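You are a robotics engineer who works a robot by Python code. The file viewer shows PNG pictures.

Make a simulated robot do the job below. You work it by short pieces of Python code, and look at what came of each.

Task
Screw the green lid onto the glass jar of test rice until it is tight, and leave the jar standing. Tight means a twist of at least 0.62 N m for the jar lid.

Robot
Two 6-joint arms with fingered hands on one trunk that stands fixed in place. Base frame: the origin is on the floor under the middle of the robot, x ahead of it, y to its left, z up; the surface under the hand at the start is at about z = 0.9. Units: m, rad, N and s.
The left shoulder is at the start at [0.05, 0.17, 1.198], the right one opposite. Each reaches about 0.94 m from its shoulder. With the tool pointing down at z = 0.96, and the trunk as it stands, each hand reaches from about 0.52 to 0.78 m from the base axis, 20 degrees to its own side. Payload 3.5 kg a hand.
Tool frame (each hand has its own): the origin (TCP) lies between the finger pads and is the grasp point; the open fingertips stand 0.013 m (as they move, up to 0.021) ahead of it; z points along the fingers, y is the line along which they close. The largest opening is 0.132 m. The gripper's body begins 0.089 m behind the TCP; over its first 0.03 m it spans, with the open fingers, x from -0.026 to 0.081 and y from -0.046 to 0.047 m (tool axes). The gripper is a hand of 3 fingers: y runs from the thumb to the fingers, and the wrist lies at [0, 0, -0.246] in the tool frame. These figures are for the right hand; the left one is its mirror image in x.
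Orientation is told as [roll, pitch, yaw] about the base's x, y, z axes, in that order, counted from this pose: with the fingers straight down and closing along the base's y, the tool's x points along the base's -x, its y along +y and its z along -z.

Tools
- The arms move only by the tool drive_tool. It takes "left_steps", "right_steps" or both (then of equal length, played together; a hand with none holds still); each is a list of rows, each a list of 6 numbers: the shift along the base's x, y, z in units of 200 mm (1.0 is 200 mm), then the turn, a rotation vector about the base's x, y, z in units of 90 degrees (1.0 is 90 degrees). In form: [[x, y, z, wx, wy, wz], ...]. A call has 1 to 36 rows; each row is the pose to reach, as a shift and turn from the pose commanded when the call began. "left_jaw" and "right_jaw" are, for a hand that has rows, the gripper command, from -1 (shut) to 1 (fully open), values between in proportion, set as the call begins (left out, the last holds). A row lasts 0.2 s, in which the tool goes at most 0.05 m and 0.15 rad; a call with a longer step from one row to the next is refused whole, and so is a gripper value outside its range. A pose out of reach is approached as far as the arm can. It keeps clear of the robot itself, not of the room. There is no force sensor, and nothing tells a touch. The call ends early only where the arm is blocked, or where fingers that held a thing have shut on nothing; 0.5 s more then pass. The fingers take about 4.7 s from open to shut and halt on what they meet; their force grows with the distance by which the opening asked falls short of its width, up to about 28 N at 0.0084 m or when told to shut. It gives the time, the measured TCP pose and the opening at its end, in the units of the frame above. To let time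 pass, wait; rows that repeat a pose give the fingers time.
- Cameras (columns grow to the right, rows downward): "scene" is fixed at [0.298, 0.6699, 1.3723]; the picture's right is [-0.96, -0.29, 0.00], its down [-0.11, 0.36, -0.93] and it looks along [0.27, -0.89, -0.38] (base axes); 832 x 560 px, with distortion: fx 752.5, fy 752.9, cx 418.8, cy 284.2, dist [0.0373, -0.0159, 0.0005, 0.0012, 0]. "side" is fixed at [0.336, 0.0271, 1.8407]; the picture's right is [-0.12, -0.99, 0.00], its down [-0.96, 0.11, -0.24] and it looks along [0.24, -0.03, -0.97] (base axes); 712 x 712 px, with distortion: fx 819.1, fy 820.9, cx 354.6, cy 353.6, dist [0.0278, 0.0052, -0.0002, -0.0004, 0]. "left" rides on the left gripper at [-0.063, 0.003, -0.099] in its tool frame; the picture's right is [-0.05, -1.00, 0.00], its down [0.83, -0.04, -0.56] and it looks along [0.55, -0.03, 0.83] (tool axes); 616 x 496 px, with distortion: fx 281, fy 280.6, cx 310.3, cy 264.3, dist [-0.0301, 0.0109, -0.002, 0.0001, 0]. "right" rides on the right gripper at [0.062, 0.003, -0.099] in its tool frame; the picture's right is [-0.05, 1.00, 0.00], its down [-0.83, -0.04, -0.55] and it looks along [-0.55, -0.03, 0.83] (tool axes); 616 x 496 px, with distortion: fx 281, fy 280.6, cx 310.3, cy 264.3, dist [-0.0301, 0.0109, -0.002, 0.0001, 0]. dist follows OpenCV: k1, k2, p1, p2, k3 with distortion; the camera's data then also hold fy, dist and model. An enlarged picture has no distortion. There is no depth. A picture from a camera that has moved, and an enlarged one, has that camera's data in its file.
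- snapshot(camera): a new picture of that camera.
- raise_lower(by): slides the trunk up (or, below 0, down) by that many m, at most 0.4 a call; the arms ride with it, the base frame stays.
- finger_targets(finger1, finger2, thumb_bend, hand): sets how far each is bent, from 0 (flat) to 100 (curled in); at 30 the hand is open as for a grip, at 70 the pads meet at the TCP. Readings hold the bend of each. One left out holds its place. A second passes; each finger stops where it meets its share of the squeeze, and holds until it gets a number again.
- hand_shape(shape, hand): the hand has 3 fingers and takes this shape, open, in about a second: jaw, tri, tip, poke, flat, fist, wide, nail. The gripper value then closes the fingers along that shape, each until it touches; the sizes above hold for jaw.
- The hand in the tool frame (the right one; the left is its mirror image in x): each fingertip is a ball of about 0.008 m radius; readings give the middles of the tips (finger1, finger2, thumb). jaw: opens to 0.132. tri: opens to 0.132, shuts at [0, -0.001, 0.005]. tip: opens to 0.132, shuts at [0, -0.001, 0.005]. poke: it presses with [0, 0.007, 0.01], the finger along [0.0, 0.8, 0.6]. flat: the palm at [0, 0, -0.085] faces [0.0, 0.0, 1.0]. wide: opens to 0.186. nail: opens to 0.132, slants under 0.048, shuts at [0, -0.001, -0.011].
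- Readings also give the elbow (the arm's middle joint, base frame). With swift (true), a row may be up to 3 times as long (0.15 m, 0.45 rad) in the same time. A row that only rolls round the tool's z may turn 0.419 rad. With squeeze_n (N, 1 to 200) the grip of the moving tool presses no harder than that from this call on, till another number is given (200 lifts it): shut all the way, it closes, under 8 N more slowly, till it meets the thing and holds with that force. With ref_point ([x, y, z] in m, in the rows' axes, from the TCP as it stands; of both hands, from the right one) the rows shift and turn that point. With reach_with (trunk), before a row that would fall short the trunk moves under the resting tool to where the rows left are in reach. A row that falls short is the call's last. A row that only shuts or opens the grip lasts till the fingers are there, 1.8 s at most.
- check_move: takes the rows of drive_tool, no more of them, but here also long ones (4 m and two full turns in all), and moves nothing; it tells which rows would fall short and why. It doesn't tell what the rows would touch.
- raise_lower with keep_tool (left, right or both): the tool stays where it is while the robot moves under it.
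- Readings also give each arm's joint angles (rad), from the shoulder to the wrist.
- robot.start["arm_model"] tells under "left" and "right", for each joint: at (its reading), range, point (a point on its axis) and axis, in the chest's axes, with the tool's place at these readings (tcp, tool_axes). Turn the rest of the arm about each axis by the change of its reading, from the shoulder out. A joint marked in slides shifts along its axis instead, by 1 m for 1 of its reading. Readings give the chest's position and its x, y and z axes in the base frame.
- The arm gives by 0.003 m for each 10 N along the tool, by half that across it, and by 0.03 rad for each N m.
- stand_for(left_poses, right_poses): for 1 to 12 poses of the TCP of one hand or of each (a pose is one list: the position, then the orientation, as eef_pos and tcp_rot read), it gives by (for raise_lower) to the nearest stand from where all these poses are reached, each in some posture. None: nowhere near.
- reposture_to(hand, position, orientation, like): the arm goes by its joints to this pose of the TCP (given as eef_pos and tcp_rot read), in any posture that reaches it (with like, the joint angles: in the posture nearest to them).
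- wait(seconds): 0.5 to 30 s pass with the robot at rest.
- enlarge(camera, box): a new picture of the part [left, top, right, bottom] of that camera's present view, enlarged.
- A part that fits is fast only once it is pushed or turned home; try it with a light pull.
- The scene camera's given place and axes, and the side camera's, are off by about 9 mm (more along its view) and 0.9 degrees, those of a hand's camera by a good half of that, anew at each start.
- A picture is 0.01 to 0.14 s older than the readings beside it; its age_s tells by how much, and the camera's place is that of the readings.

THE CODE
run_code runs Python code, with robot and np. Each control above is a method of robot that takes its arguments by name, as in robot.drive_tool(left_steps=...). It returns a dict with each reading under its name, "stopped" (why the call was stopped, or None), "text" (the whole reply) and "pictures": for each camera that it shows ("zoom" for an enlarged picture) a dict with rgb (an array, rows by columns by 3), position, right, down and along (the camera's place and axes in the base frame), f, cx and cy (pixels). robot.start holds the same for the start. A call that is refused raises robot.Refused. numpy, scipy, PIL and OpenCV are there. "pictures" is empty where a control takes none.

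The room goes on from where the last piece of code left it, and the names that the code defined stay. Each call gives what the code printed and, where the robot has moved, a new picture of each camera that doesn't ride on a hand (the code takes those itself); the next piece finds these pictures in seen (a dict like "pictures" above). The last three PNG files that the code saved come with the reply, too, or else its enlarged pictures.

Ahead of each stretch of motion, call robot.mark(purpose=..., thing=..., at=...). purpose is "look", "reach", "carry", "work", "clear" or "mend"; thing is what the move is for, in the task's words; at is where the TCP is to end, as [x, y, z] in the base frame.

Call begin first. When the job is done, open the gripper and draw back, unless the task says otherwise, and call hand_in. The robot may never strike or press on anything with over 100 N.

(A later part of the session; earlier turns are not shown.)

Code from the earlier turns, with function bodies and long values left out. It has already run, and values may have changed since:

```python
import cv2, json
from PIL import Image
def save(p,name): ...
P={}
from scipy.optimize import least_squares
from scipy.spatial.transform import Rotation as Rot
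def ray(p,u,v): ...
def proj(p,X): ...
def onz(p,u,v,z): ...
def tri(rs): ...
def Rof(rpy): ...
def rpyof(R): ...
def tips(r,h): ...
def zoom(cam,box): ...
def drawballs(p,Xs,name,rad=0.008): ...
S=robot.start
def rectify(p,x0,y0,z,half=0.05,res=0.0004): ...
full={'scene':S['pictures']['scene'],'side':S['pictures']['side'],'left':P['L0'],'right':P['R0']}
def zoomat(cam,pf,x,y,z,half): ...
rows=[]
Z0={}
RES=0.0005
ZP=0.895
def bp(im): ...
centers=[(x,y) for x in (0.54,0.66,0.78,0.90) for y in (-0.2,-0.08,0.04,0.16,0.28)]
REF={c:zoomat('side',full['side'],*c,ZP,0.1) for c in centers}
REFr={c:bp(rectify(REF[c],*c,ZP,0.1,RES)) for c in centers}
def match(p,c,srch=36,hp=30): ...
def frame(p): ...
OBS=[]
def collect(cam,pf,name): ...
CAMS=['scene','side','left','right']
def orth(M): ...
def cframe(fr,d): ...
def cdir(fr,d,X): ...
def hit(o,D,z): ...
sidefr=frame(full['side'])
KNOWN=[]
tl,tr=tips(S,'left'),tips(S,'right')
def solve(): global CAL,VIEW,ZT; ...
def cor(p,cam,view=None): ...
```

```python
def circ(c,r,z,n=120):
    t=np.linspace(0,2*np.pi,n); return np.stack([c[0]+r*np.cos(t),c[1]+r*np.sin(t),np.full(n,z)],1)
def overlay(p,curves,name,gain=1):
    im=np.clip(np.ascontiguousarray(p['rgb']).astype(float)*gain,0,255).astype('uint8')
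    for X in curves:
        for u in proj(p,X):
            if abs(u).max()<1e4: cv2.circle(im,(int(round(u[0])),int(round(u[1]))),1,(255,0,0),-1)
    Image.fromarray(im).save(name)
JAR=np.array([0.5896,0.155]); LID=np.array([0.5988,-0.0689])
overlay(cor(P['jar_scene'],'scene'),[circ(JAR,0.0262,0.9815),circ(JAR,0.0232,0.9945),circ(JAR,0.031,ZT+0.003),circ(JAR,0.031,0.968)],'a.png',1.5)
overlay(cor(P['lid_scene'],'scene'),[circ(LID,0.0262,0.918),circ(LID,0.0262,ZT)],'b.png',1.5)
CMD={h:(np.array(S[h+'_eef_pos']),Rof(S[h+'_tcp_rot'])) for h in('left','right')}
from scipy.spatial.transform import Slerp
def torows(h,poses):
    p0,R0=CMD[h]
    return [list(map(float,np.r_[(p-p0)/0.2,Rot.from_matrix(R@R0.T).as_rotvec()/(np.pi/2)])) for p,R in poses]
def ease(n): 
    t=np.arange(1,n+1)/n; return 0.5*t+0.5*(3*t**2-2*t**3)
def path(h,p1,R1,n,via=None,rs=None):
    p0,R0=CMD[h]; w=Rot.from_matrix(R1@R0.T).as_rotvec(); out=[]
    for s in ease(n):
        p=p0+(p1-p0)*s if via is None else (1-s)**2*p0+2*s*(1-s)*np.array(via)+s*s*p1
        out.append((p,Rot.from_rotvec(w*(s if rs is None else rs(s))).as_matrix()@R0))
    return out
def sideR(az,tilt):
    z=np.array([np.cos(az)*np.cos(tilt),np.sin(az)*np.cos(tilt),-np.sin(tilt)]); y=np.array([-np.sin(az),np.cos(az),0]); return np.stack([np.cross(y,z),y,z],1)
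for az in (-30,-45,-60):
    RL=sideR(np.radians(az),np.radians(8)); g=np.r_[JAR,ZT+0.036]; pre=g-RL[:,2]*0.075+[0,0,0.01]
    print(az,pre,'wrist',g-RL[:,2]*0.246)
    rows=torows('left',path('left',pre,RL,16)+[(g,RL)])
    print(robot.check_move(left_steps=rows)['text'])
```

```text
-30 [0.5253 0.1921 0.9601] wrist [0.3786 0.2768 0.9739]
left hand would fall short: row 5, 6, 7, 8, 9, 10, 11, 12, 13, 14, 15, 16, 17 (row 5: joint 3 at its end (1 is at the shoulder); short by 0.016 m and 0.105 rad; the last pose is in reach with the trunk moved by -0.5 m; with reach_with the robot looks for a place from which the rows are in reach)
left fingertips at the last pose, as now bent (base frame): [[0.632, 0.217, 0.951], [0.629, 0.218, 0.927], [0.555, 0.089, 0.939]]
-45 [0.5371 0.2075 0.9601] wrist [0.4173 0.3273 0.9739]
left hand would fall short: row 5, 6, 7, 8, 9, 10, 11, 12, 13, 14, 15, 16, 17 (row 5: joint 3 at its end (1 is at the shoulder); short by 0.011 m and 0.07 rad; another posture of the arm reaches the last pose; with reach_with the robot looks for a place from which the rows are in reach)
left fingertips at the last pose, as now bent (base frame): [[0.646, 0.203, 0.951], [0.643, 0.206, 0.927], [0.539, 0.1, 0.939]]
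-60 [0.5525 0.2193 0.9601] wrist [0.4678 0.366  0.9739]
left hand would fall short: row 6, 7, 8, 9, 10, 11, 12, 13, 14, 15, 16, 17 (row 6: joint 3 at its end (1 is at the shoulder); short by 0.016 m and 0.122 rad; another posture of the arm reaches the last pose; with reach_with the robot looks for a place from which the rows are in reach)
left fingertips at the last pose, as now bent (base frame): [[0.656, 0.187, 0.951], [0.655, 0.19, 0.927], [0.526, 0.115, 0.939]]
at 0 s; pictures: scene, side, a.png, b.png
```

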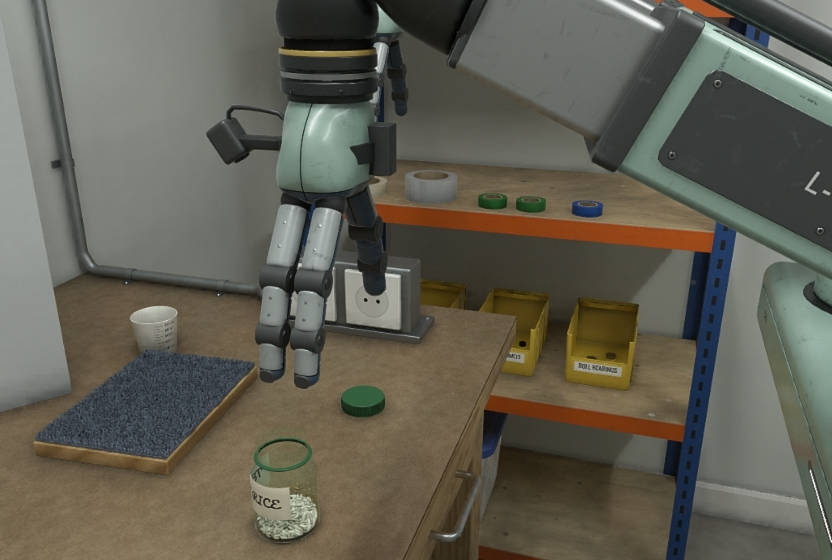

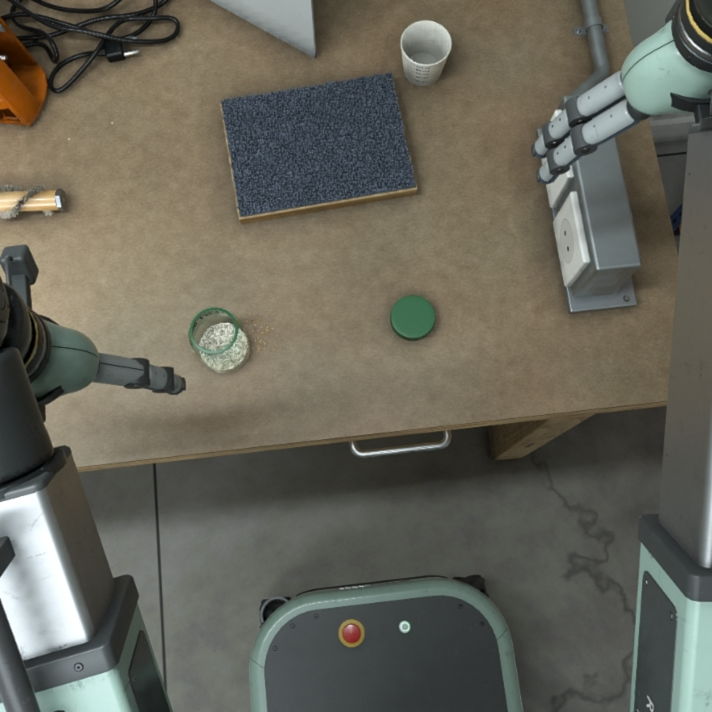

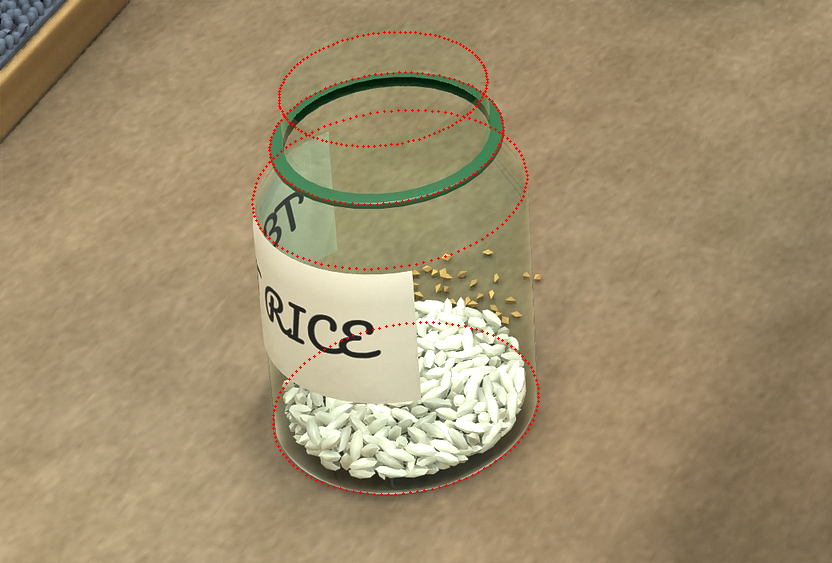

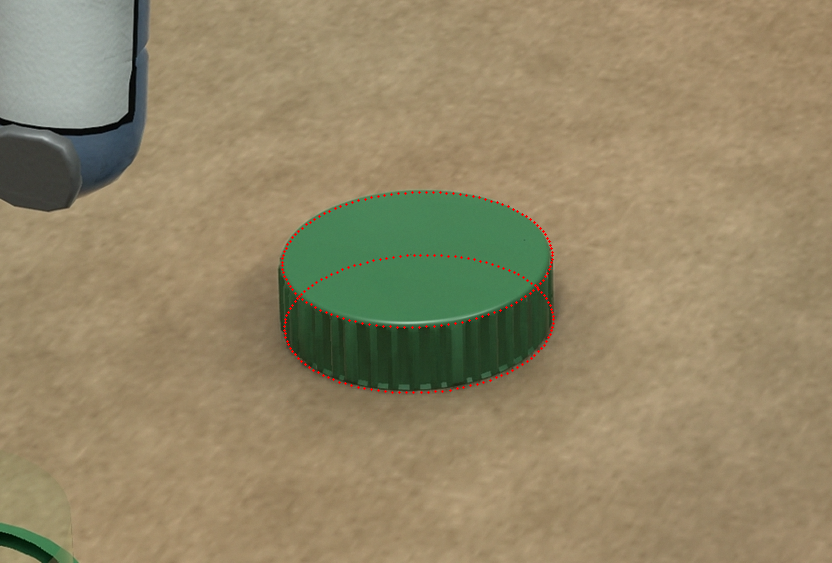

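```python
AM=S['arm_model']; CH=np.array([0.0,0.0,1.1975])
def fk(h,q):
    m=AM[h]; R=np.eye(3); t=np.zeros(3)
    for i in range(7):
        a=np.array(m['axis'][i]); d=q[i]-m['at'][i]
        if np.linalg.norm(a)<0.5: continue
        a=a/np.linalg.norm(a)
        if m['slides'][i]: t=t+R@(a*d)
        else:
            Q=Rot.from_rotvec(a*d).as_matrix(); p=np.array(m['point'][i]); t=t+R@(p-Q@p); R=R@Q
    return R@np.array(m['tcp'])+t+CH, R@orth(np.array(m['tool_axes']).T)
def ik(h,p,R,q0):
    def f(q):
        a,B=fk(h,q); return np.r_[a-p,0.3*Rot.from_matrix(B@R.T).as_rotvec(),q[2]]
    return least_squares(f,q0).x
def ikpath(h,poses,q):
    out=[]
    for p,R in poses: q=ik(h,p,R,q); out.append(q)
    return np.array(out)
def wpath(h,p1,R1,n):
    # wrist goes on an arc about the shoulder while the hand turns
    p0,R0=CMD[h]; sh=np.array([0.05,0.17 if h=='left' else -0.17,1.198]); w=Rot.from_matrix(R1@R0.T).as_rotvec()
    a=p0-0.246*R0[:,2]-sh; b=p1-0.246*R1[:,2]-sh; out=[]
    for s in ease(n):
        c=a+(b-a)*s; c*=((1-s)*np.linalg.norm(a)+s*np.linalg.norm(b))/np.linalg.norm(c)
        R=Rot.from_rotvec(w*s).as_matrix()@R0; out.append((sh+c+0.246*R[:,2],R))
    return out
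for az in (-45,-55):
    RL=sideR(np.radians(az),np.radians(8)); g=np.r_[JAR,ZT+0.036]; pre=g-RL[:,2]*0.075+[0,0,0.01]
    pl=wpath('left',pre,RL,18)
    Q=ikpath('left',pl+[(g,RL)],np.array(S['left_joint angles']))
    for (p,R),q in zip(pl+[(g,RL)],Q): print(p,q)
    print(robot.check_move(left_steps=torows('left',pl+[(g,RL)]))['text'])
    print('wrist in scene',proj(cor(full['scene'],'scene'),np.array([g-RL[:,2]*k for k in(0,0.1,0.246)]+[g+RL@np.array([-0.07,0,-0.1])])))
```

```text
[0.5057 0.24   1.1547] [ 0.1674  1.9933 -0.      0.0737  0.0304 -1.9492  1.3944]
[0.5208 0.241  1.1418] [ 0.1821  1.9646 -0.      0.071   0.0655 -1.8719  1.3641]
[0.5379 0.2421 1.1269] [ 0.1997  1.929   0.      0.0678  0.1087 -1.7814  1.3239]
[0.5559 0.2431 1.1105] [ 0.2201  1.8866  0.      0.0642  0.1606 -1.6802  1.2719]
[0.574  0.2439 1.0929] [ 0.2431  1.8373  0.      0.0603  0.2227 -1.5717  1.2061]
[0.5908 0.2444 1.0746] [ 0.2682  1.7815 -0.      0.0561  0.2968 -1.4599  1.1238]
[0.6052 0.2445 1.056 ] [ 0.2953  1.7198 -0.      0.0517  0.3855 -1.3499  1.0221]
[0.6163 0.244  1.0377] [ 0.324   1.653   0.      0.0472  0.4911 -1.248   0.8984]
[0.623  0.2427 1.0203] [ 0.3538  1.5826 -0.      0.0426  0.6148 -1.1614  0.7517]
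[0.6251 0.2407 1.0043] [ 0.3845  1.5104  0.      0.038   0.7545 -1.0973  0.5842]
[0.6223 0.2377 0.9905] [ 0.4153  1.4382  0.      0.0335  0.9036 -1.0612  0.4031]
[0.6152 0.234  0.9792] [ 0.4458  1.3683  0.      0.0292  1.0512 -1.0549  0.2203]
[0.6045 0.2295 0.9707] [ 0.4754  1.3024 -0.      0.025   1.1858 -1.0757  0.0481]
[0.5914 0.2247 0.9649] [ 0.5036  1.2422 -0.      0.0212  1.2995 -1.1171 -0.1041]
[0.5768 0.2198 0.9614] [ 0.5296  1.1888 -0.      0.0176  1.3896 -1.1708 -0.2322]
[0.5622 0.2151 0.9599] [ 0.5528  1.1431 -0.      0.0145  1.4574 -1.2288 -0.3359]
[0.5486 0.2109 0.9596] [ 0.5727  1.1056 -0.      0.0119  1.506  -1.2845 -0.4167]
[0.5371 0.2075 0.9601] [ 0.5886  1.0767 -0.      0.0098  1.5391 -1.3322 -0.4765]
[0.5896 0.155  0.9397] [ 0.4054  1.0593  0.      0.0382  1.6341 -1.172  -0.4974]
every row is in reach
left fingertips at the last pose, as now bent (base frame): [[0.646, 0.203, 0.951], [0.643, 0.206, 0.927], [0.539, 0.1, 0.939]]
wrist in scene [[285.4795 491.6024]
 [322.8714 543.7833]
 [401.1805 653.5418]
 [314.98   466.1496]]
[0.5069 0.2402 1.1547] [ 0.1694  1.9921  0.      0.0753  0.0346 -1.9499  1.3895]
[0.5234 0.2415 1.1419] [ 0.1866  1.9618  0.      0.0746  0.075  -1.8743  1.3526]
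[0.5419 0.2428 1.1271] [ 0.207   1.9247  0.      0.0738  0.1246 -1.7865  1.3041]
[0.5613 0.2439 1.1106] [ 0.2303  1.8808  0.      0.0728  0.184  -1.6901  1.2423]
[0.5805 0.2449 1.093 ] [ 0.2561  1.8305  0.      0.0718  0.2542 -1.5889  1.1653]
[0.5982 0.2455 1.0747] [ 0.284   1.7745  0.      0.0707  0.3368 -1.4878  1.0709]
[0.6132 0.2456 1.0562] [ 0.3135  1.7135  0.      0.0696  0.4333 -1.3926  0.9575]
[0.6245 0.2451 1.0382] [ 0.3443  1.6488 -0.      0.0684  0.5441 -1.3096  0.8244]
[0.6314 0.2439 1.0212] [ 0.3757  1.5819  0.      0.0673  0.6678 -1.2454  0.6734]
[0.6334 0.2419 1.0059] [ 0.4072  1.5146  0.      0.0661  0.7997 -1.2053  0.5095]
[0.6306 0.2392 0.9927] [ 0.4383  1.4486 -0.      0.065   0.9324 -1.1918  0.341 ]
[0.6236 0.2359 0.9819] [ 0.4686  1.3858 -0.      0.0639  1.057  -1.2042  0.1776]
[0.6131 0.2321 0.9736] [ 0.4973  1.3273 -0.      0.0629  1.1666 -1.238   0.0274]
[0.6002 0.2282 0.9677] [ 0.5242  1.2745  0.      0.0619  1.2573 -1.2869 -0.1045]
[0.586  0.2245 0.9638] [ 0.5485  1.2281 -0.      0.061   1.3287 -1.344  -0.2161]
[0.5717 0.221  0.9616] [ 0.57    1.1886 -0.      0.0603  1.3824 -1.4028 -0.3076]
[0.5584 0.2181 0.9605] [ 0.5882  1.1562 -0.      0.0596  1.4212 -1.4577 -0.3802]
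[0.547  0.2158 0.9601] [ 0.6026  1.1313  0.      0.0591  1.4476 -1.5042 -0.4348]
[0.5896 0.155  0.9397] [ 0.4332  1.0998 -0.      0.0743  1.525  -1.35   -0.4534]
every row is in reach
left fingertips at the last pose, as now bent (base frame): [[0.653, 0.193, 0.951], [0.651, 0.196, 0.927], [0.53, 0.109, 0.939]]
wrist in scene [[285.4795 491.6024]
 [302.354  549.42  ]
 [338.813  674.9239]
 [295.935  470.6061]]
at 0 s; pictures: scene, side
```

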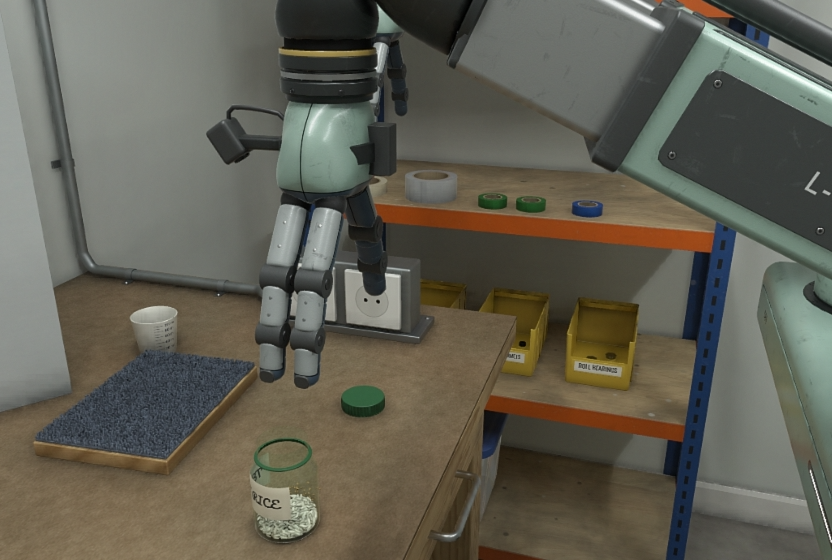

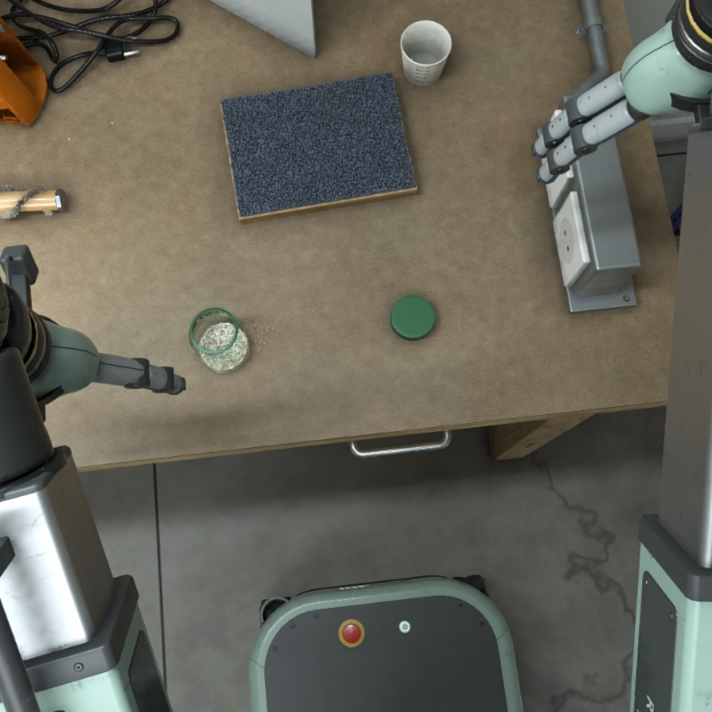

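```python
def cpath(h,p1,R1,n,dip=0.0):
    p0,R0=CMD[h]; sh=np.array([0.05,0.17 if h=='left' else -0.17,1.198]); w=Rot.from_matrix(R1@R0.T).as_rotvec()
    ra=np.linalg.norm(p0-0.246*R0[:,2]-sh); rb=np.linalg.norm(p1-0.246*R1[:,2]-sh); out=[]; v=np.zeros(6)
    for s in ease(n):
        p=p0+(p1-p0)*s; R=Rot.from_rotvec(w*s).as_matrix()@R0; r=(1-s)*ra+s*rb-dip*4*s*(1-s)
        def f(v):
            Q=Rot.from_rotvec(v[3:]).as_matrix()@R
            return np.r_[v[:3]/0.02,v[3:]/0.25,(np.linalg.norm(p+v[:3]-0.246*Q[:,2]-sh)-r)/0.0003]
        v=least_squares(f,v).x; out.append((p+v[:3],Rot.from_rotvec(v[3:]).as_matrix()@R))
    out[-1]=(p1,R1); return out
RL=sideR(np.radians(-48),np.radians(6)); gL=np.r_[JAR,ZT+0.037]; preL=gL-RL[:,2]*0.08+[0,0,0.008]
pl=cpath('left',preL,RL,18,0.025)
YP=1.45; RR=Rof([0,0,YP]); preR=np.r_[LID,0.975]
pr=path('right',preR,RR,18,via=[0.603,-0.085,1.12])
Q=ikpath('left',pl,np.array(S['left_joint angles']))
hp=np.array([[x,y,z] for x in(-.02,.02) for y in(-.084,.084) for z in(0.021,-0.03)])
for (p,R),q in zip(pl,Q):
    X=p+hp@R.T; d=np.hypot(np.maximum(np.linalg.norm(X[:,:2]-JAR,axis=1)-0.031,0),np.maximum(X[:,2]-0.998,0))
    w=p-0.246*R[:,2]
    print(p,q,'jar',round(d.min(),3),'low',round(X[:,2].min()-ZT,3),'tripod',round(np.linalg.norm(w[:2]-[0.525,0.478]),3))
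print(ikpath('right',pr,np.array(S['right_joint angles']))[[0,5,10,17]])
for rows in (torows('left',pl),torows('right',pr)):
    d=np.diff(np.vstack([np.zeros(6),rows]),axis=0); print(np.linalg.norm(d[:,:3],axis=1).max()*.2,np.linalg.norm(d[:,3:],axis=1).max()*np.pi/2)
print(robot.check_move(left_steps=torows('left',pl),right_steps=torows('right',pr))['text'])
```

```text
[0.4953 0.2383 1.1587] [ 0.1684  2.005  -0.      0.0712  0.0325 -1.9847  1.3934] jar 0.149 low 0.231 tripod 0.236
[0.4978 0.2375 1.1506] [ 0.1851  1.9907  0.      0.0657  0.0707 -1.9524  1.362 ] jar 0.144 low 0.22 tripod 0.23
[0.5008 0.2365 1.141 ] [ 0.2063  1.972  -0.      0.0596  0.1179 -1.9149  1.3205] jar 0.139 low 0.207 tripod 0.222
[0.5041 0.2354 1.1302] [ 0.2324  1.9479 -0.      0.0533  0.1749 -1.8734  1.2671] jar 0.133 low 0.192 tripod 0.212
[0.5076 0.2344 1.1182] [ 0.2639  1.9177 -0.      0.047   0.2427 -1.8288  1.1994] jar 0.126 low 0.176 tripod 0.2
[0.5113 0.2333 1.1052] [ 0.3012  1.88    0.      0.0411  0.3231 -1.7823  1.1147] jar 0.12 low 0.158 tripod 0.186
[0.5151 0.2322 1.0915] [ 0.3446  1.8332 -0.      0.0357  0.4176 -1.7348  1.0099] jar 0.114 low 0.14 tripod 0.171
[0.5188 0.2312 1.077 ] [ 0.3932  1.7754 -0.      0.0311  0.5275 -1.6876  0.8823] jar 0.109 low 0.121 tripod 0.154
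[0.5222 0.2301 1.0622] [ 0.4451  1.7049  0.      0.0274  0.6521 -1.6418  0.731 ] jar 0.098 low 0.103 tripod 0.139
[0.5253 0.2289 1.0471] [ 0.4963  1.6218  0.      0.0246  0.7879 -1.5987  0.559 ] jar 0.087 low 0.087 tripod 0.129
[0.5278 0.2274 1.0321] [ 0.5416  1.5291 -0.      0.0229  0.928  -1.5594  0.3745] jar 0.079 low 0.074 tripod 0.125
[0.5299 0.2256 1.0177] [ 0.5766  1.4333  0.      0.022   1.0634 -1.5247  0.1902] jar 0.075 low 0.064 tripod 0.128
[0.5316 0.2235 1.0041] [ 0.5998  1.3422 -0.      0.022   1.1862 -1.495   0.0188] jar 0.072 low 0.056 tripod 0.136
[0.533  0.2213 0.9917] [ 0.6123  1.2617  0.      0.0228  1.2916 -1.4703 -0.1311] jar 0.071 low 0.05 tripod 0.146
[0.5341 0.2192 0.9807] [ 0.6171  1.1946  0.      0.0241  1.3781 -1.4504 -0.256 ] jar 0.071 low 0.044 tripod 0.154
[0.535  0.2172 0.9712] [ 0.6171  1.1412 -0.      0.0257  1.4465 -1.4348 -0.3563] jar 0.071 low 0.039 tripod 0.162
[0.5358 0.2155 0.9633] [ 0.6147  1.1002  0.      0.0274  1.4986 -1.423  -0.434 ] jar 0.071 low 0.035 tripod 0.168
[0.5364 0.2141 0.957 ] [ 0.6117  1.0704 -0.      0.029   1.5363 -1.4145 -0.4913] jar 0.07 low 0.031 tripod 0.173
[[ 0.0943  2.0054 -0.      0.2188 -0.0004 -2.0007 -1.7103]
 [-0.0221  1.9247 -0.      0.1825  0.0001 -1.9211 -1.9771]
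 [-0.1288  1.7879  0.      0.1525  0.0004 -1.7861 -2.3658]
 [-0.1821  1.6122 -0.      0.1387  0.0001 -1.6124 -2.8388]]
0.015435476837710306 0.1657770322468656
0.02143125629855859 0.10058504253437642
every row is in reach
left fingertips at the last pose, as now bent (base frame): [[0.595, 0.26, 0.968], [0.593, 0.262, 0.944], [0.483, 0.161, 0.956]]
right fingertips at the last pose, as now bent (base frame): [[0.524, -0.072, 0.971], [0.527, -0.048, 0.971], [0.673, -0.078, 0.972]]
at 0 s; pictures: scene, side
```

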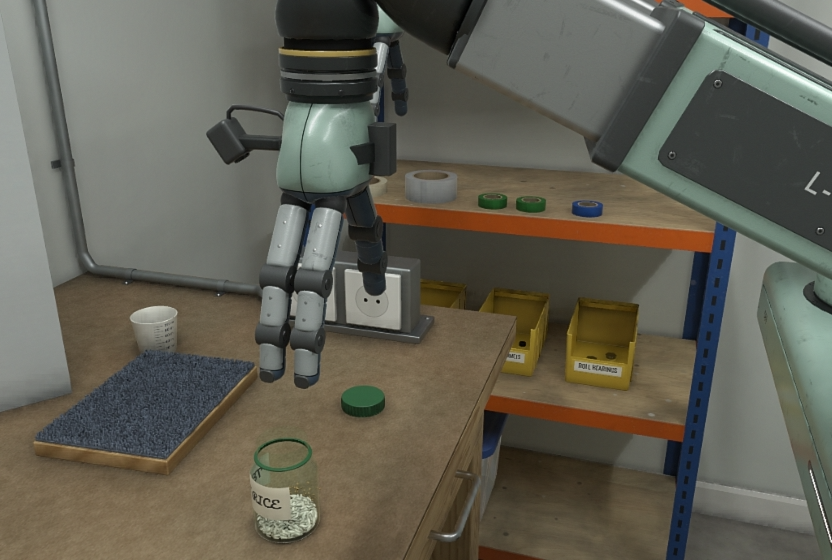

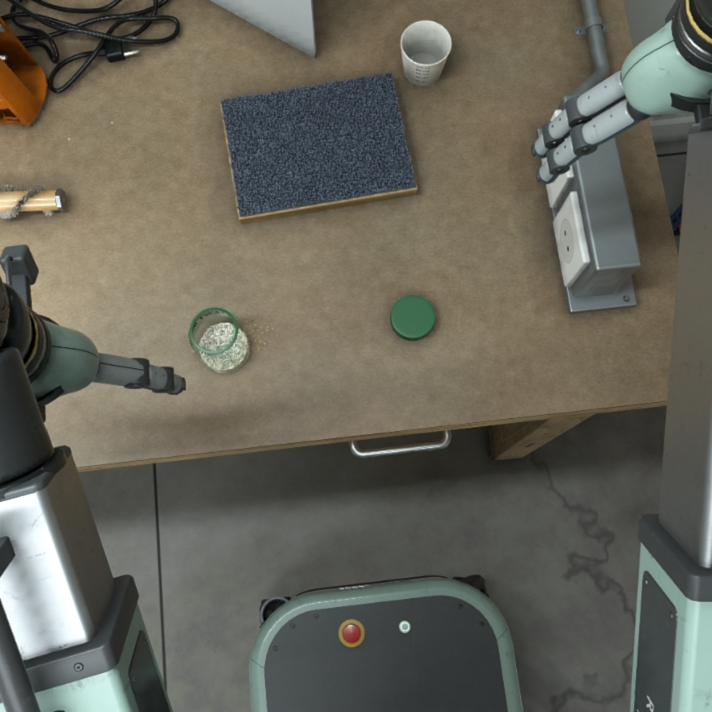

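```python
LOG=[]
def go(left=None,right=None,**kw):
    a={}
    if left: a['left_steps']=torows('left',left)
    if right: a['right_steps']=torows('right',right)
    r=robot.drive_tool(**a,**kw)
    if left: CMD['left']=left[-1]
    if right: CMD['right']=right[-1]
    LOG.append(r); report(r); return r
def report(r):
    print('stopped:',r['stopped'],'clock',r['clock'],'chest',r['chest position'])
    for h in('left','right'):
        print(h,'pos',np.array(r[h+'_eef_pos']),'err',np.array(r[h+'_eef_pos'])-CMD[h][0],'roterr',Rot.from_matrix(Rof(r[h+'_tcp_rot'])@CMD[h][1].T).as_rotvec(),'w',r[h+'_grip_width'])
        print('   tips',r[h+'_fingertips'],'bend',r[h+'_bend'],'q',r[h+'_joint angles'])
def jaw(w): return 2*w/0.132-1
pl=cpath('left',preL,RL,21,0.025); pr=path('right',preR,RR,21,via=[0.603,-0.085,1.12])
robot.mark(purpose='reach',thing='glass jar (left hand) and green lid (right hand)',at=list(map(float,preR)))
r=go(pl,pr,left_jaw=jaw(0.092),right_jaw=jaw(0.072))
print(r['text'])
P['L1']=robot.snapshot(camera='left')['pictures']['left'];P['R1']=robot.snapshot(camera='right')['pictures']['right']
save(P['L1'],'a.png');save(P['R1'],'b.png')
```

```text
stopped: None clock 5.5 chest [0.0001, -0.0008, 1.1968]
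left pos [0.536  0.2154 0.9549] err [-0.0004  0.0013 -0.0021] roterr [-0.0024  0.0026  0.0039] w 0.0889
   tips [[-0.0121, 0.0535, 0.0052], [0.012, 0.0538, 0.0052], [0.0, -0.0548, 0.0038]] bend [42.0, 42.0, 43.0] q [0.613, 1.07, 0.0, 0.028, 1.538, -1.412, -0.489]
right pos [ 0.5985 -0.0695  0.9778] err [-0.0003 -0.0006  0.0028] roterr [-0.0025 -0.0037  0.002 ] w 0.0724
   tips [[0.0125, 0.0434, 0.0049], [-0.0122, 0.0444, 0.0053], [0.0006, -0.0444, 0.0038]] bend [48.0, 48.0, 48.0] q [-0.183, 1.616, 0.0, 0.138, -0.002, -1.613, -2.84]
clock: 5.5
left_eef_pos: [0.536, 0.2154, 0.9549]
left_tcp_rot: [-0.034, -1.466, -0.8]
left_grip_width: 0.0889
left_shape: jaw
left_bend: [42.0, 42.0, 43.0]
left_fingertips: [[-0.0121, 0.0535, 0.0052], [0.012, 0.0538, 0.0052], [0.0, -0.0548, 0.0038]]
left_joint angles: [0.613, 1.07, 0.0, 0.028, 1.538, -1.412, -0.489]
left_elbow: [0.3004, 0.347, 1.0306]
right_eef_pos: [0.5985, -0.0695, 0.9778]
right_tcp_rot: [-0.004, 0.002, 1.452]
right_grip_width: 0.0724
right_shape: jaw
right_bend: [48.0, 48.0, 48.0]
right_fingertips: [[0.0125, 0.0434, 0.0049], [-0.0122, 0.0444, 0.0053], [0.0006, -0.0444, 0.0038]]
right_joint angles: [-0.183, 1.616, 0.0, 0.138, -0.002, -1.613, -2.84]
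right_elbow: [0.4998, -0.0855, 1.2165]
left joints allow a turn about the tool's z of: [2.443, -3.491]
right joints allow a turn about the tool's z of: [5.76, -0.175]
trunk travel left (down, up): [-0.683, 0.027]
chest position: [0.0001, -0.0008, 1.1968]
chest axes: [[1.0, 0.0, 0.0], [0.0, 1.0, -0.0003], [0.0, 0.0003, 1.0]]
at 6 s; pictures: scene, side, a.png, b.png
```

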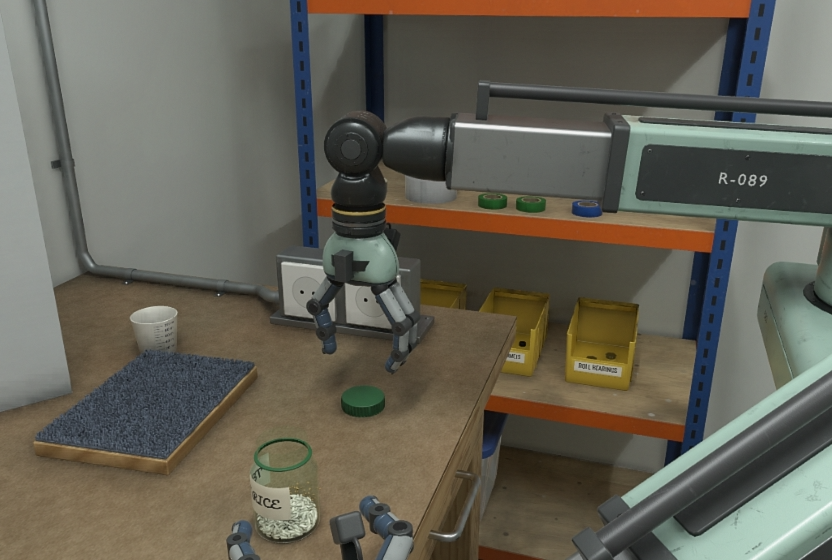

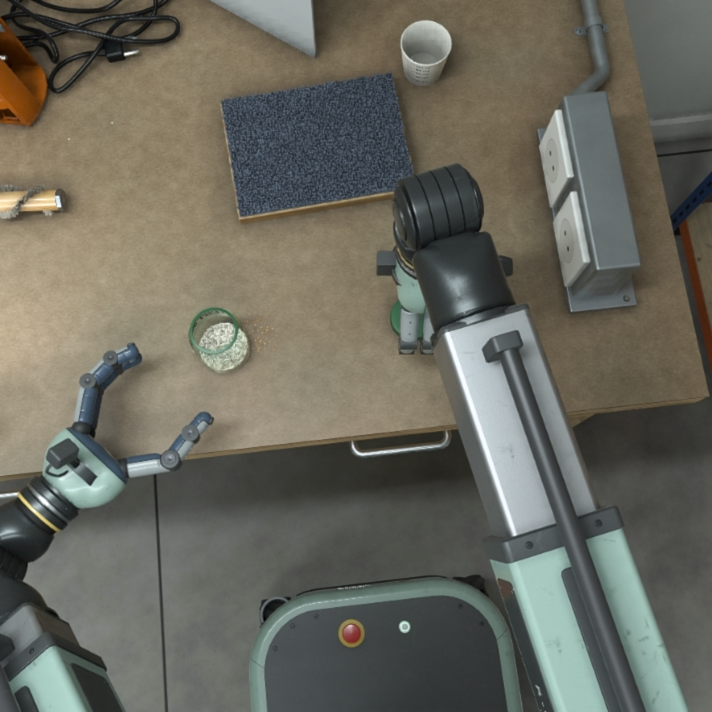

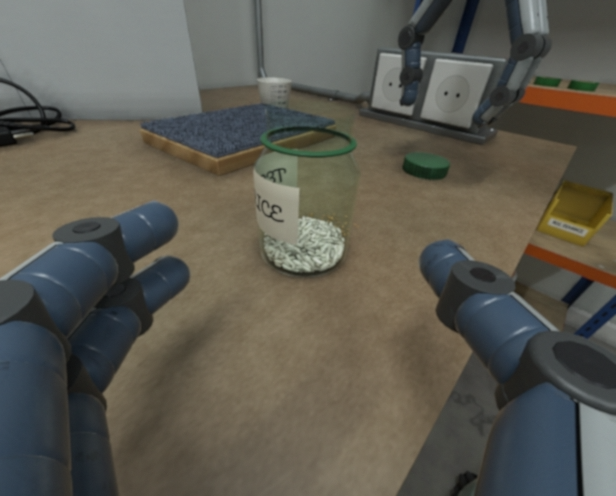

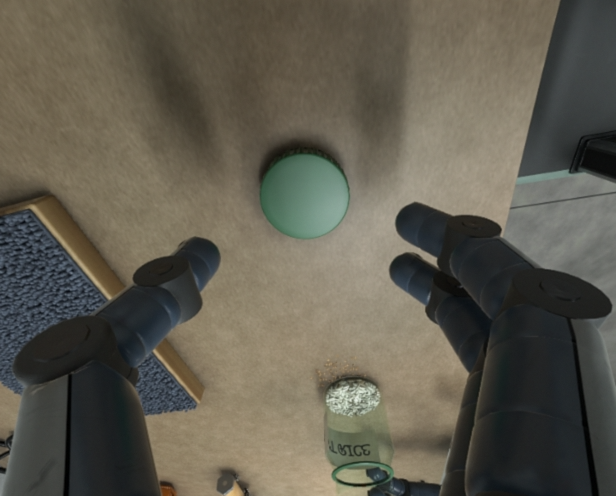

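```python
r1=r
collect('left',P['L1'],'L1');collect('right',P['R1'],'R1')
solve()
P['R1z']=zoom('right',[160,120,460,320]); P['L1z']=zoom('left',[110,90,490,330]); P['S1z']=zoom('scene',[290,300,440,425])
drawballs(cor(P['R1z'],'right'),tips(r1,'right'),'a.png')
drawballs(cor(P['L1z'],'left'),tips(r1,'left'),'b.png')
drawballs(cor(P['S1z'],'scene'),tips(r1,'right'),'c.png')
print('lid top',tri([ray(cor(P['lid_scene'],'scene'),416,257),ray(cor(P['lid_side'],'side'),356,352),ray(cor(P['Rlid'],'right','R0'),310,255)]))
print('ring',tri([ray(cor(P['jar_scene'],'scene'),387,136),ray(cor(P['jar_side'],'side'),318,299)]))
```

```text
L1 31
R1 53
('left', 'L0') 23 median err mm 0.038379997900614415
('left', 'L1') 31 median err mm 0.08843615687476394
('right', 'R0') 77 median err mm 0.036784491668096636
('right', 'R1') 53 median err mm 0.04437158680719103
('scene', 'scene') 37 median err mm 0.034734109168599314
known scene 0.002841023900065301
known scene 0.0024045683309902293
known scene 0.001970170592700649
known side 0.0004890643826467772
known side 0.0011824687504650322
scene [-0.002   0.0003 -0.0144  0.0154 -0.0021 -0.0049] [0.001  0.0007 0.002  0.0006 0.0012 0.0006]
side [-0.0014  0.004   0.0009  0.0005 -0.0022 -0.0057] [0.0011 0.0011 0.0018 0.0011 0.0011 0.0011]
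left [ 0.0027 -0.0015  0.0115  0.0008  0.0009  0.0068] [0.0008 0.0006 0.0009 0.0011 0.0011 0.0013]
right [ 0.0014 -0.0022  0.0037 -0.0068 -0.0002 -0.0017] [0.0005 0.0006 0.0007 0.0009 0.0011 0.0013]
table 0.900365279010444 0.0005940653201293865
{'L0': array([-0.0005,  0.0006, -0.0003, -0.0008, -0.0008,  0.0002]), 'L1': array([ 0.0005, -0.0006,  0.0005,  0.0008,  0.0008,  0.0002]), 'R0': array([ 0.0004,  0.0002, -0.    ,  0.0006,  0.0006,  0.0008]), 'R1': array([-0.0003, -0.0003,  0.0001, -0.001 , -0.0006, -0.0009])}
lid top (array([ 0.5993, -0.0692,  0.9151]), [np.float64(0.00028926538127452506), np.float64(0.00048461395730247205), np.float64(0.000499050349985924)])
ring (array([0.5899, 0.1551, 0.9785]), [np.float64(4.0544037657398753e-07), np.float64(4.054403767094924e-07)])
at 6 s; pictures: a.png, b.png, c.png
```

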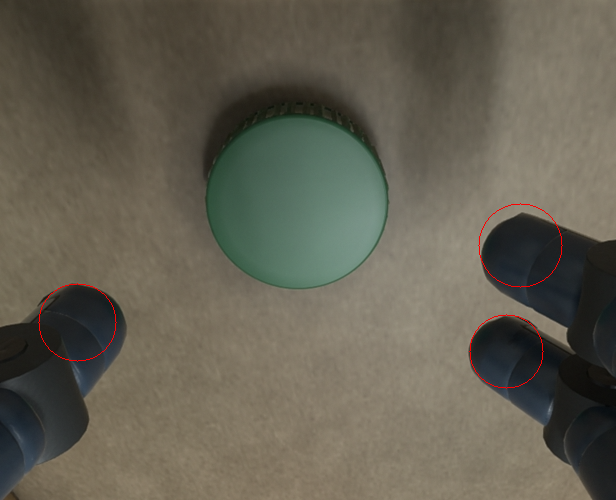

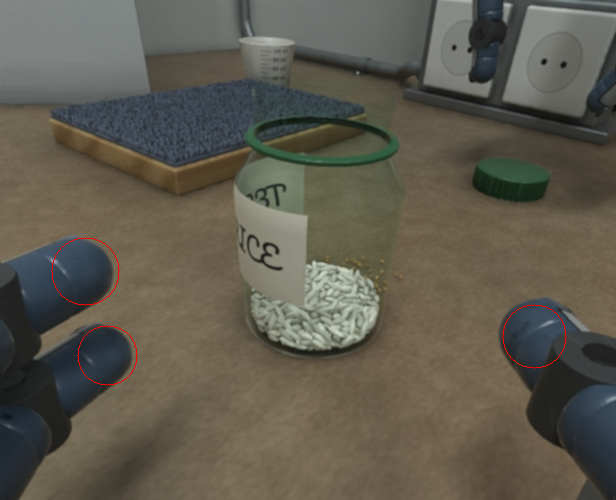

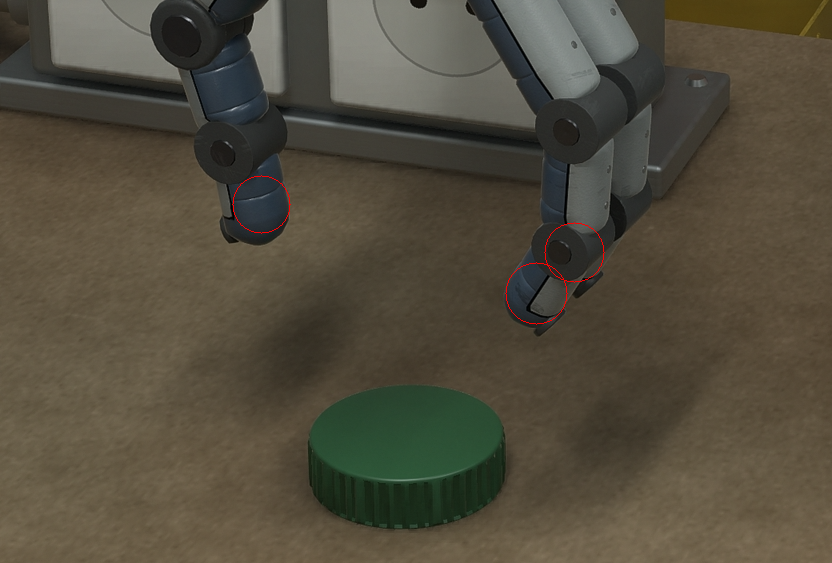

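```python
P['L1f']=zoom('left',[385,55,525,185])
pc=cor(P['L1f'],'left','L1')
drawballs(pc,tips(r1,'right'),'a.png')
print(tips(r1,'right'), fk('right',r1['right_joint angles'])[0], fk('left',r1['left_joint angles'])[0])
for k,h in(('R1','right'),('L1','left')):
    M=frame(P[k])[1]; print(k,M@VIEW[k][:3],M@VIEW[k][3:])
    R=Rof(r1[h+'_tcp_rot']); print((P[k]['position']-r1[h+'_eef_pos'])@R)
JAR=np.array([0.5899,0.1551]); LID=np.array([0.5993,-0.0692])
overlay(cor(P['R1z'],'right','R1'),[circ(LID,0.0262,0.9147),circ(LID,0.0262,ZT)],'b.png',1.5)
overlay(cor(P['L1z'],'left','L1'),[circ(JAR,0.0262,0.9785),circ(JAR,0.0234,0.994),circ(JAR,0.031,ZT+0.003)],'c.png',1.5)
```

```text
[[ 0.5539 -0.0768  0.9728]
 [ 0.5559 -0.0521  0.9723]
 [ 0.6425 -0.0754  0.9742]] [ 0.5988 -0.0689  0.9771] [0.536  0.2147 0.9575]
R1 [ 0.0003 -0.0003 -0.0002] [ 0.0008 -0.0012  0.0004]
[ 0.0604  0.0042 -0.0986]
L1 [ 0.0001 -0.0009  0.0002] [-0.0009 -0.0003 -0.0007]
[-0.0642  0.0037 -0.1001]
at 6 s; pictures: a.png, b.png, c.png
```

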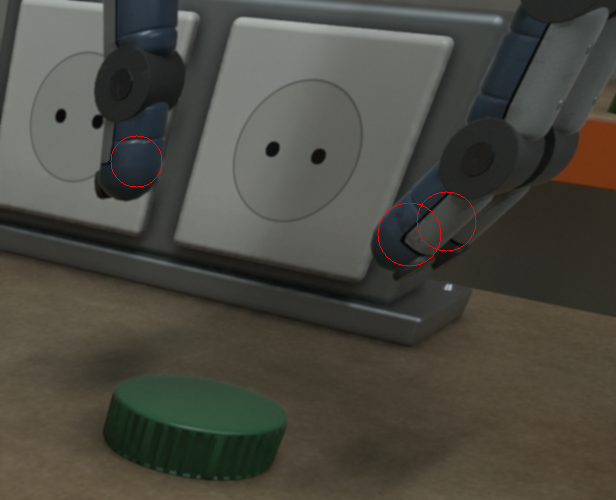

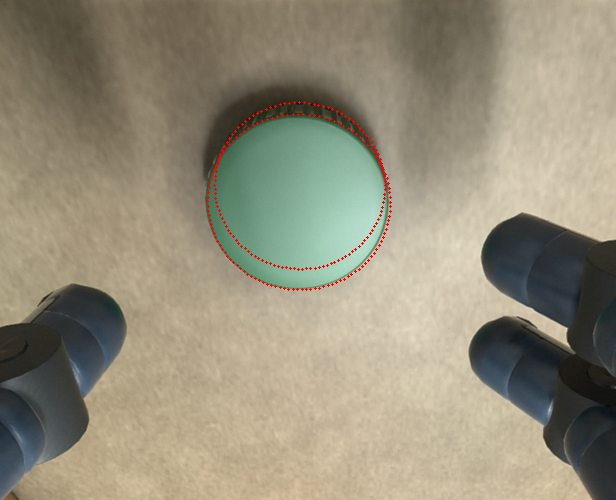

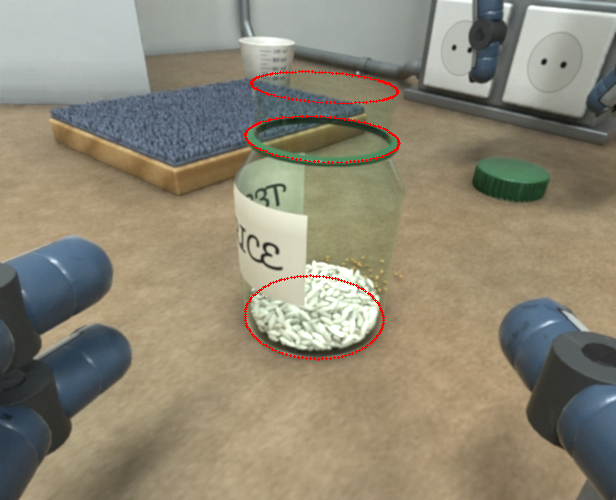

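```python
P['Sbox']=zoom('scene',[300,190,420,300]); P['Tbox']=zoom('side',[360,230,440,310])
R=Rof(r1['right_tcp_rot']); p=np.array(r1['right_eef_pos'])
def box(x0,x1,y0,y1,z0,z1):
    C=np.array([[x,y,z] for x in(x0,x1) for y in(y0,y1) for z in(z0,z1)]); E=[]
    for i in range(8):
        for j in range(i):
            if bin(i^j).count('1')==1: E.append(np.linspace(C[i],C[j],15))
    return np.vstack(E)
B=p+box(-0.046,-0.03,-0.009,0.009,-0.13,-0.10)@R.T
overlay(cor(P['Sbox'],'scene'),[B],'a.png',1.4);overlay(cor(P['Tbox'],'side'),[B],'b.png',1.4)
```

```text
at 6 s; pictures: a.png, b.png
```

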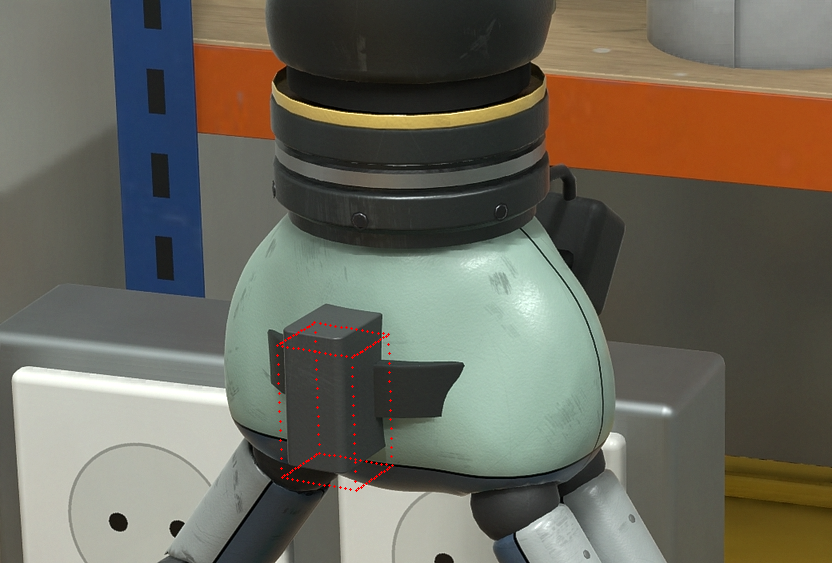

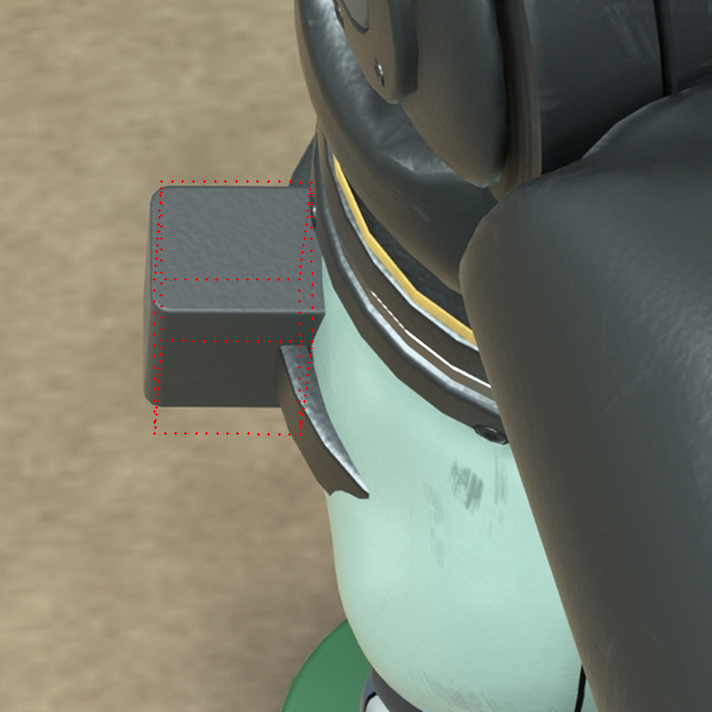

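```python
gL=np.r_[JAR,0.944]-RL[:,2]*0.003+[0.0003,-0.0006,0]
gR=np.array([0.6000,-0.0686,0.9152])
robot.mark(purpose='reach',thing='glass jar (left hand) and green lid (right hand)',at=list(map(float,gR)))
r2=r=go(path('left',gL,RL,7),path('right',gR,RR,7))
P['L2z']=zoom('left',[130,0,616,400]); P['R2z']=zoom('right',[160,140,460,380]); P['S2z']=zoom('scene',[303,350,423,440])
drawballs(cor(P['L2z'],'left'),tips(r,'left'),'a.png')
drawballs(cor(P['R2z'],'right'),tips(r,'right'),'b.png')
drawballs(cor(P['S2z'],'scene'),tips(r,'right'),'c.png')
print(tips(r,'right'),tips(r,'left'))
```

```text
stopped: None clock 7.5 chest [0.0002, -0.0009, 1.1968]
left pos [0.589  0.1563 0.9422] err [ 0.0008 -0.0004 -0.0021] roterr [-0.0017  0.0033  0.0039] w 0.0889
   tips [[-0.0121, 0.0535, 0.0052], [0.012, 0.0538, 0.0052], [0.0, -0.0548, 0.0038]] bend [42.0, 42.0, 43.0] q [0.422, 1.061, 0.0, 0.049, 1.632, -1.244, -0.499]
right pos [ 0.6006 -0.0697  0.9176] err [ 0.0006 -0.0011  0.0024] roterr [-0.0025 -0.0037  0.002 ] w 0.0724
   tips [[0.0125, 0.0434, 0.0049], [-0.0122, 0.0444, 0.0053], [0.0006, -0.0444, 0.0038]] bend [48.0, 48.0, 48.0] q [-0.182, 1.51, 0.0, 0.14, -0.002, -1.506, -2.84]
[[ 0.556  -0.077   0.9126]
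 [ 0.558  -0.0523  0.9121]
 [ 0.6446 -0.0756  0.914 ]] [[0.633  0.1875 0.9535]
 [0.6314 0.1895 0.9295]
 [0.551  0.1167 0.942 ]]
at 8 s; pictures: scene, side, a.png, b.png, c.png
```

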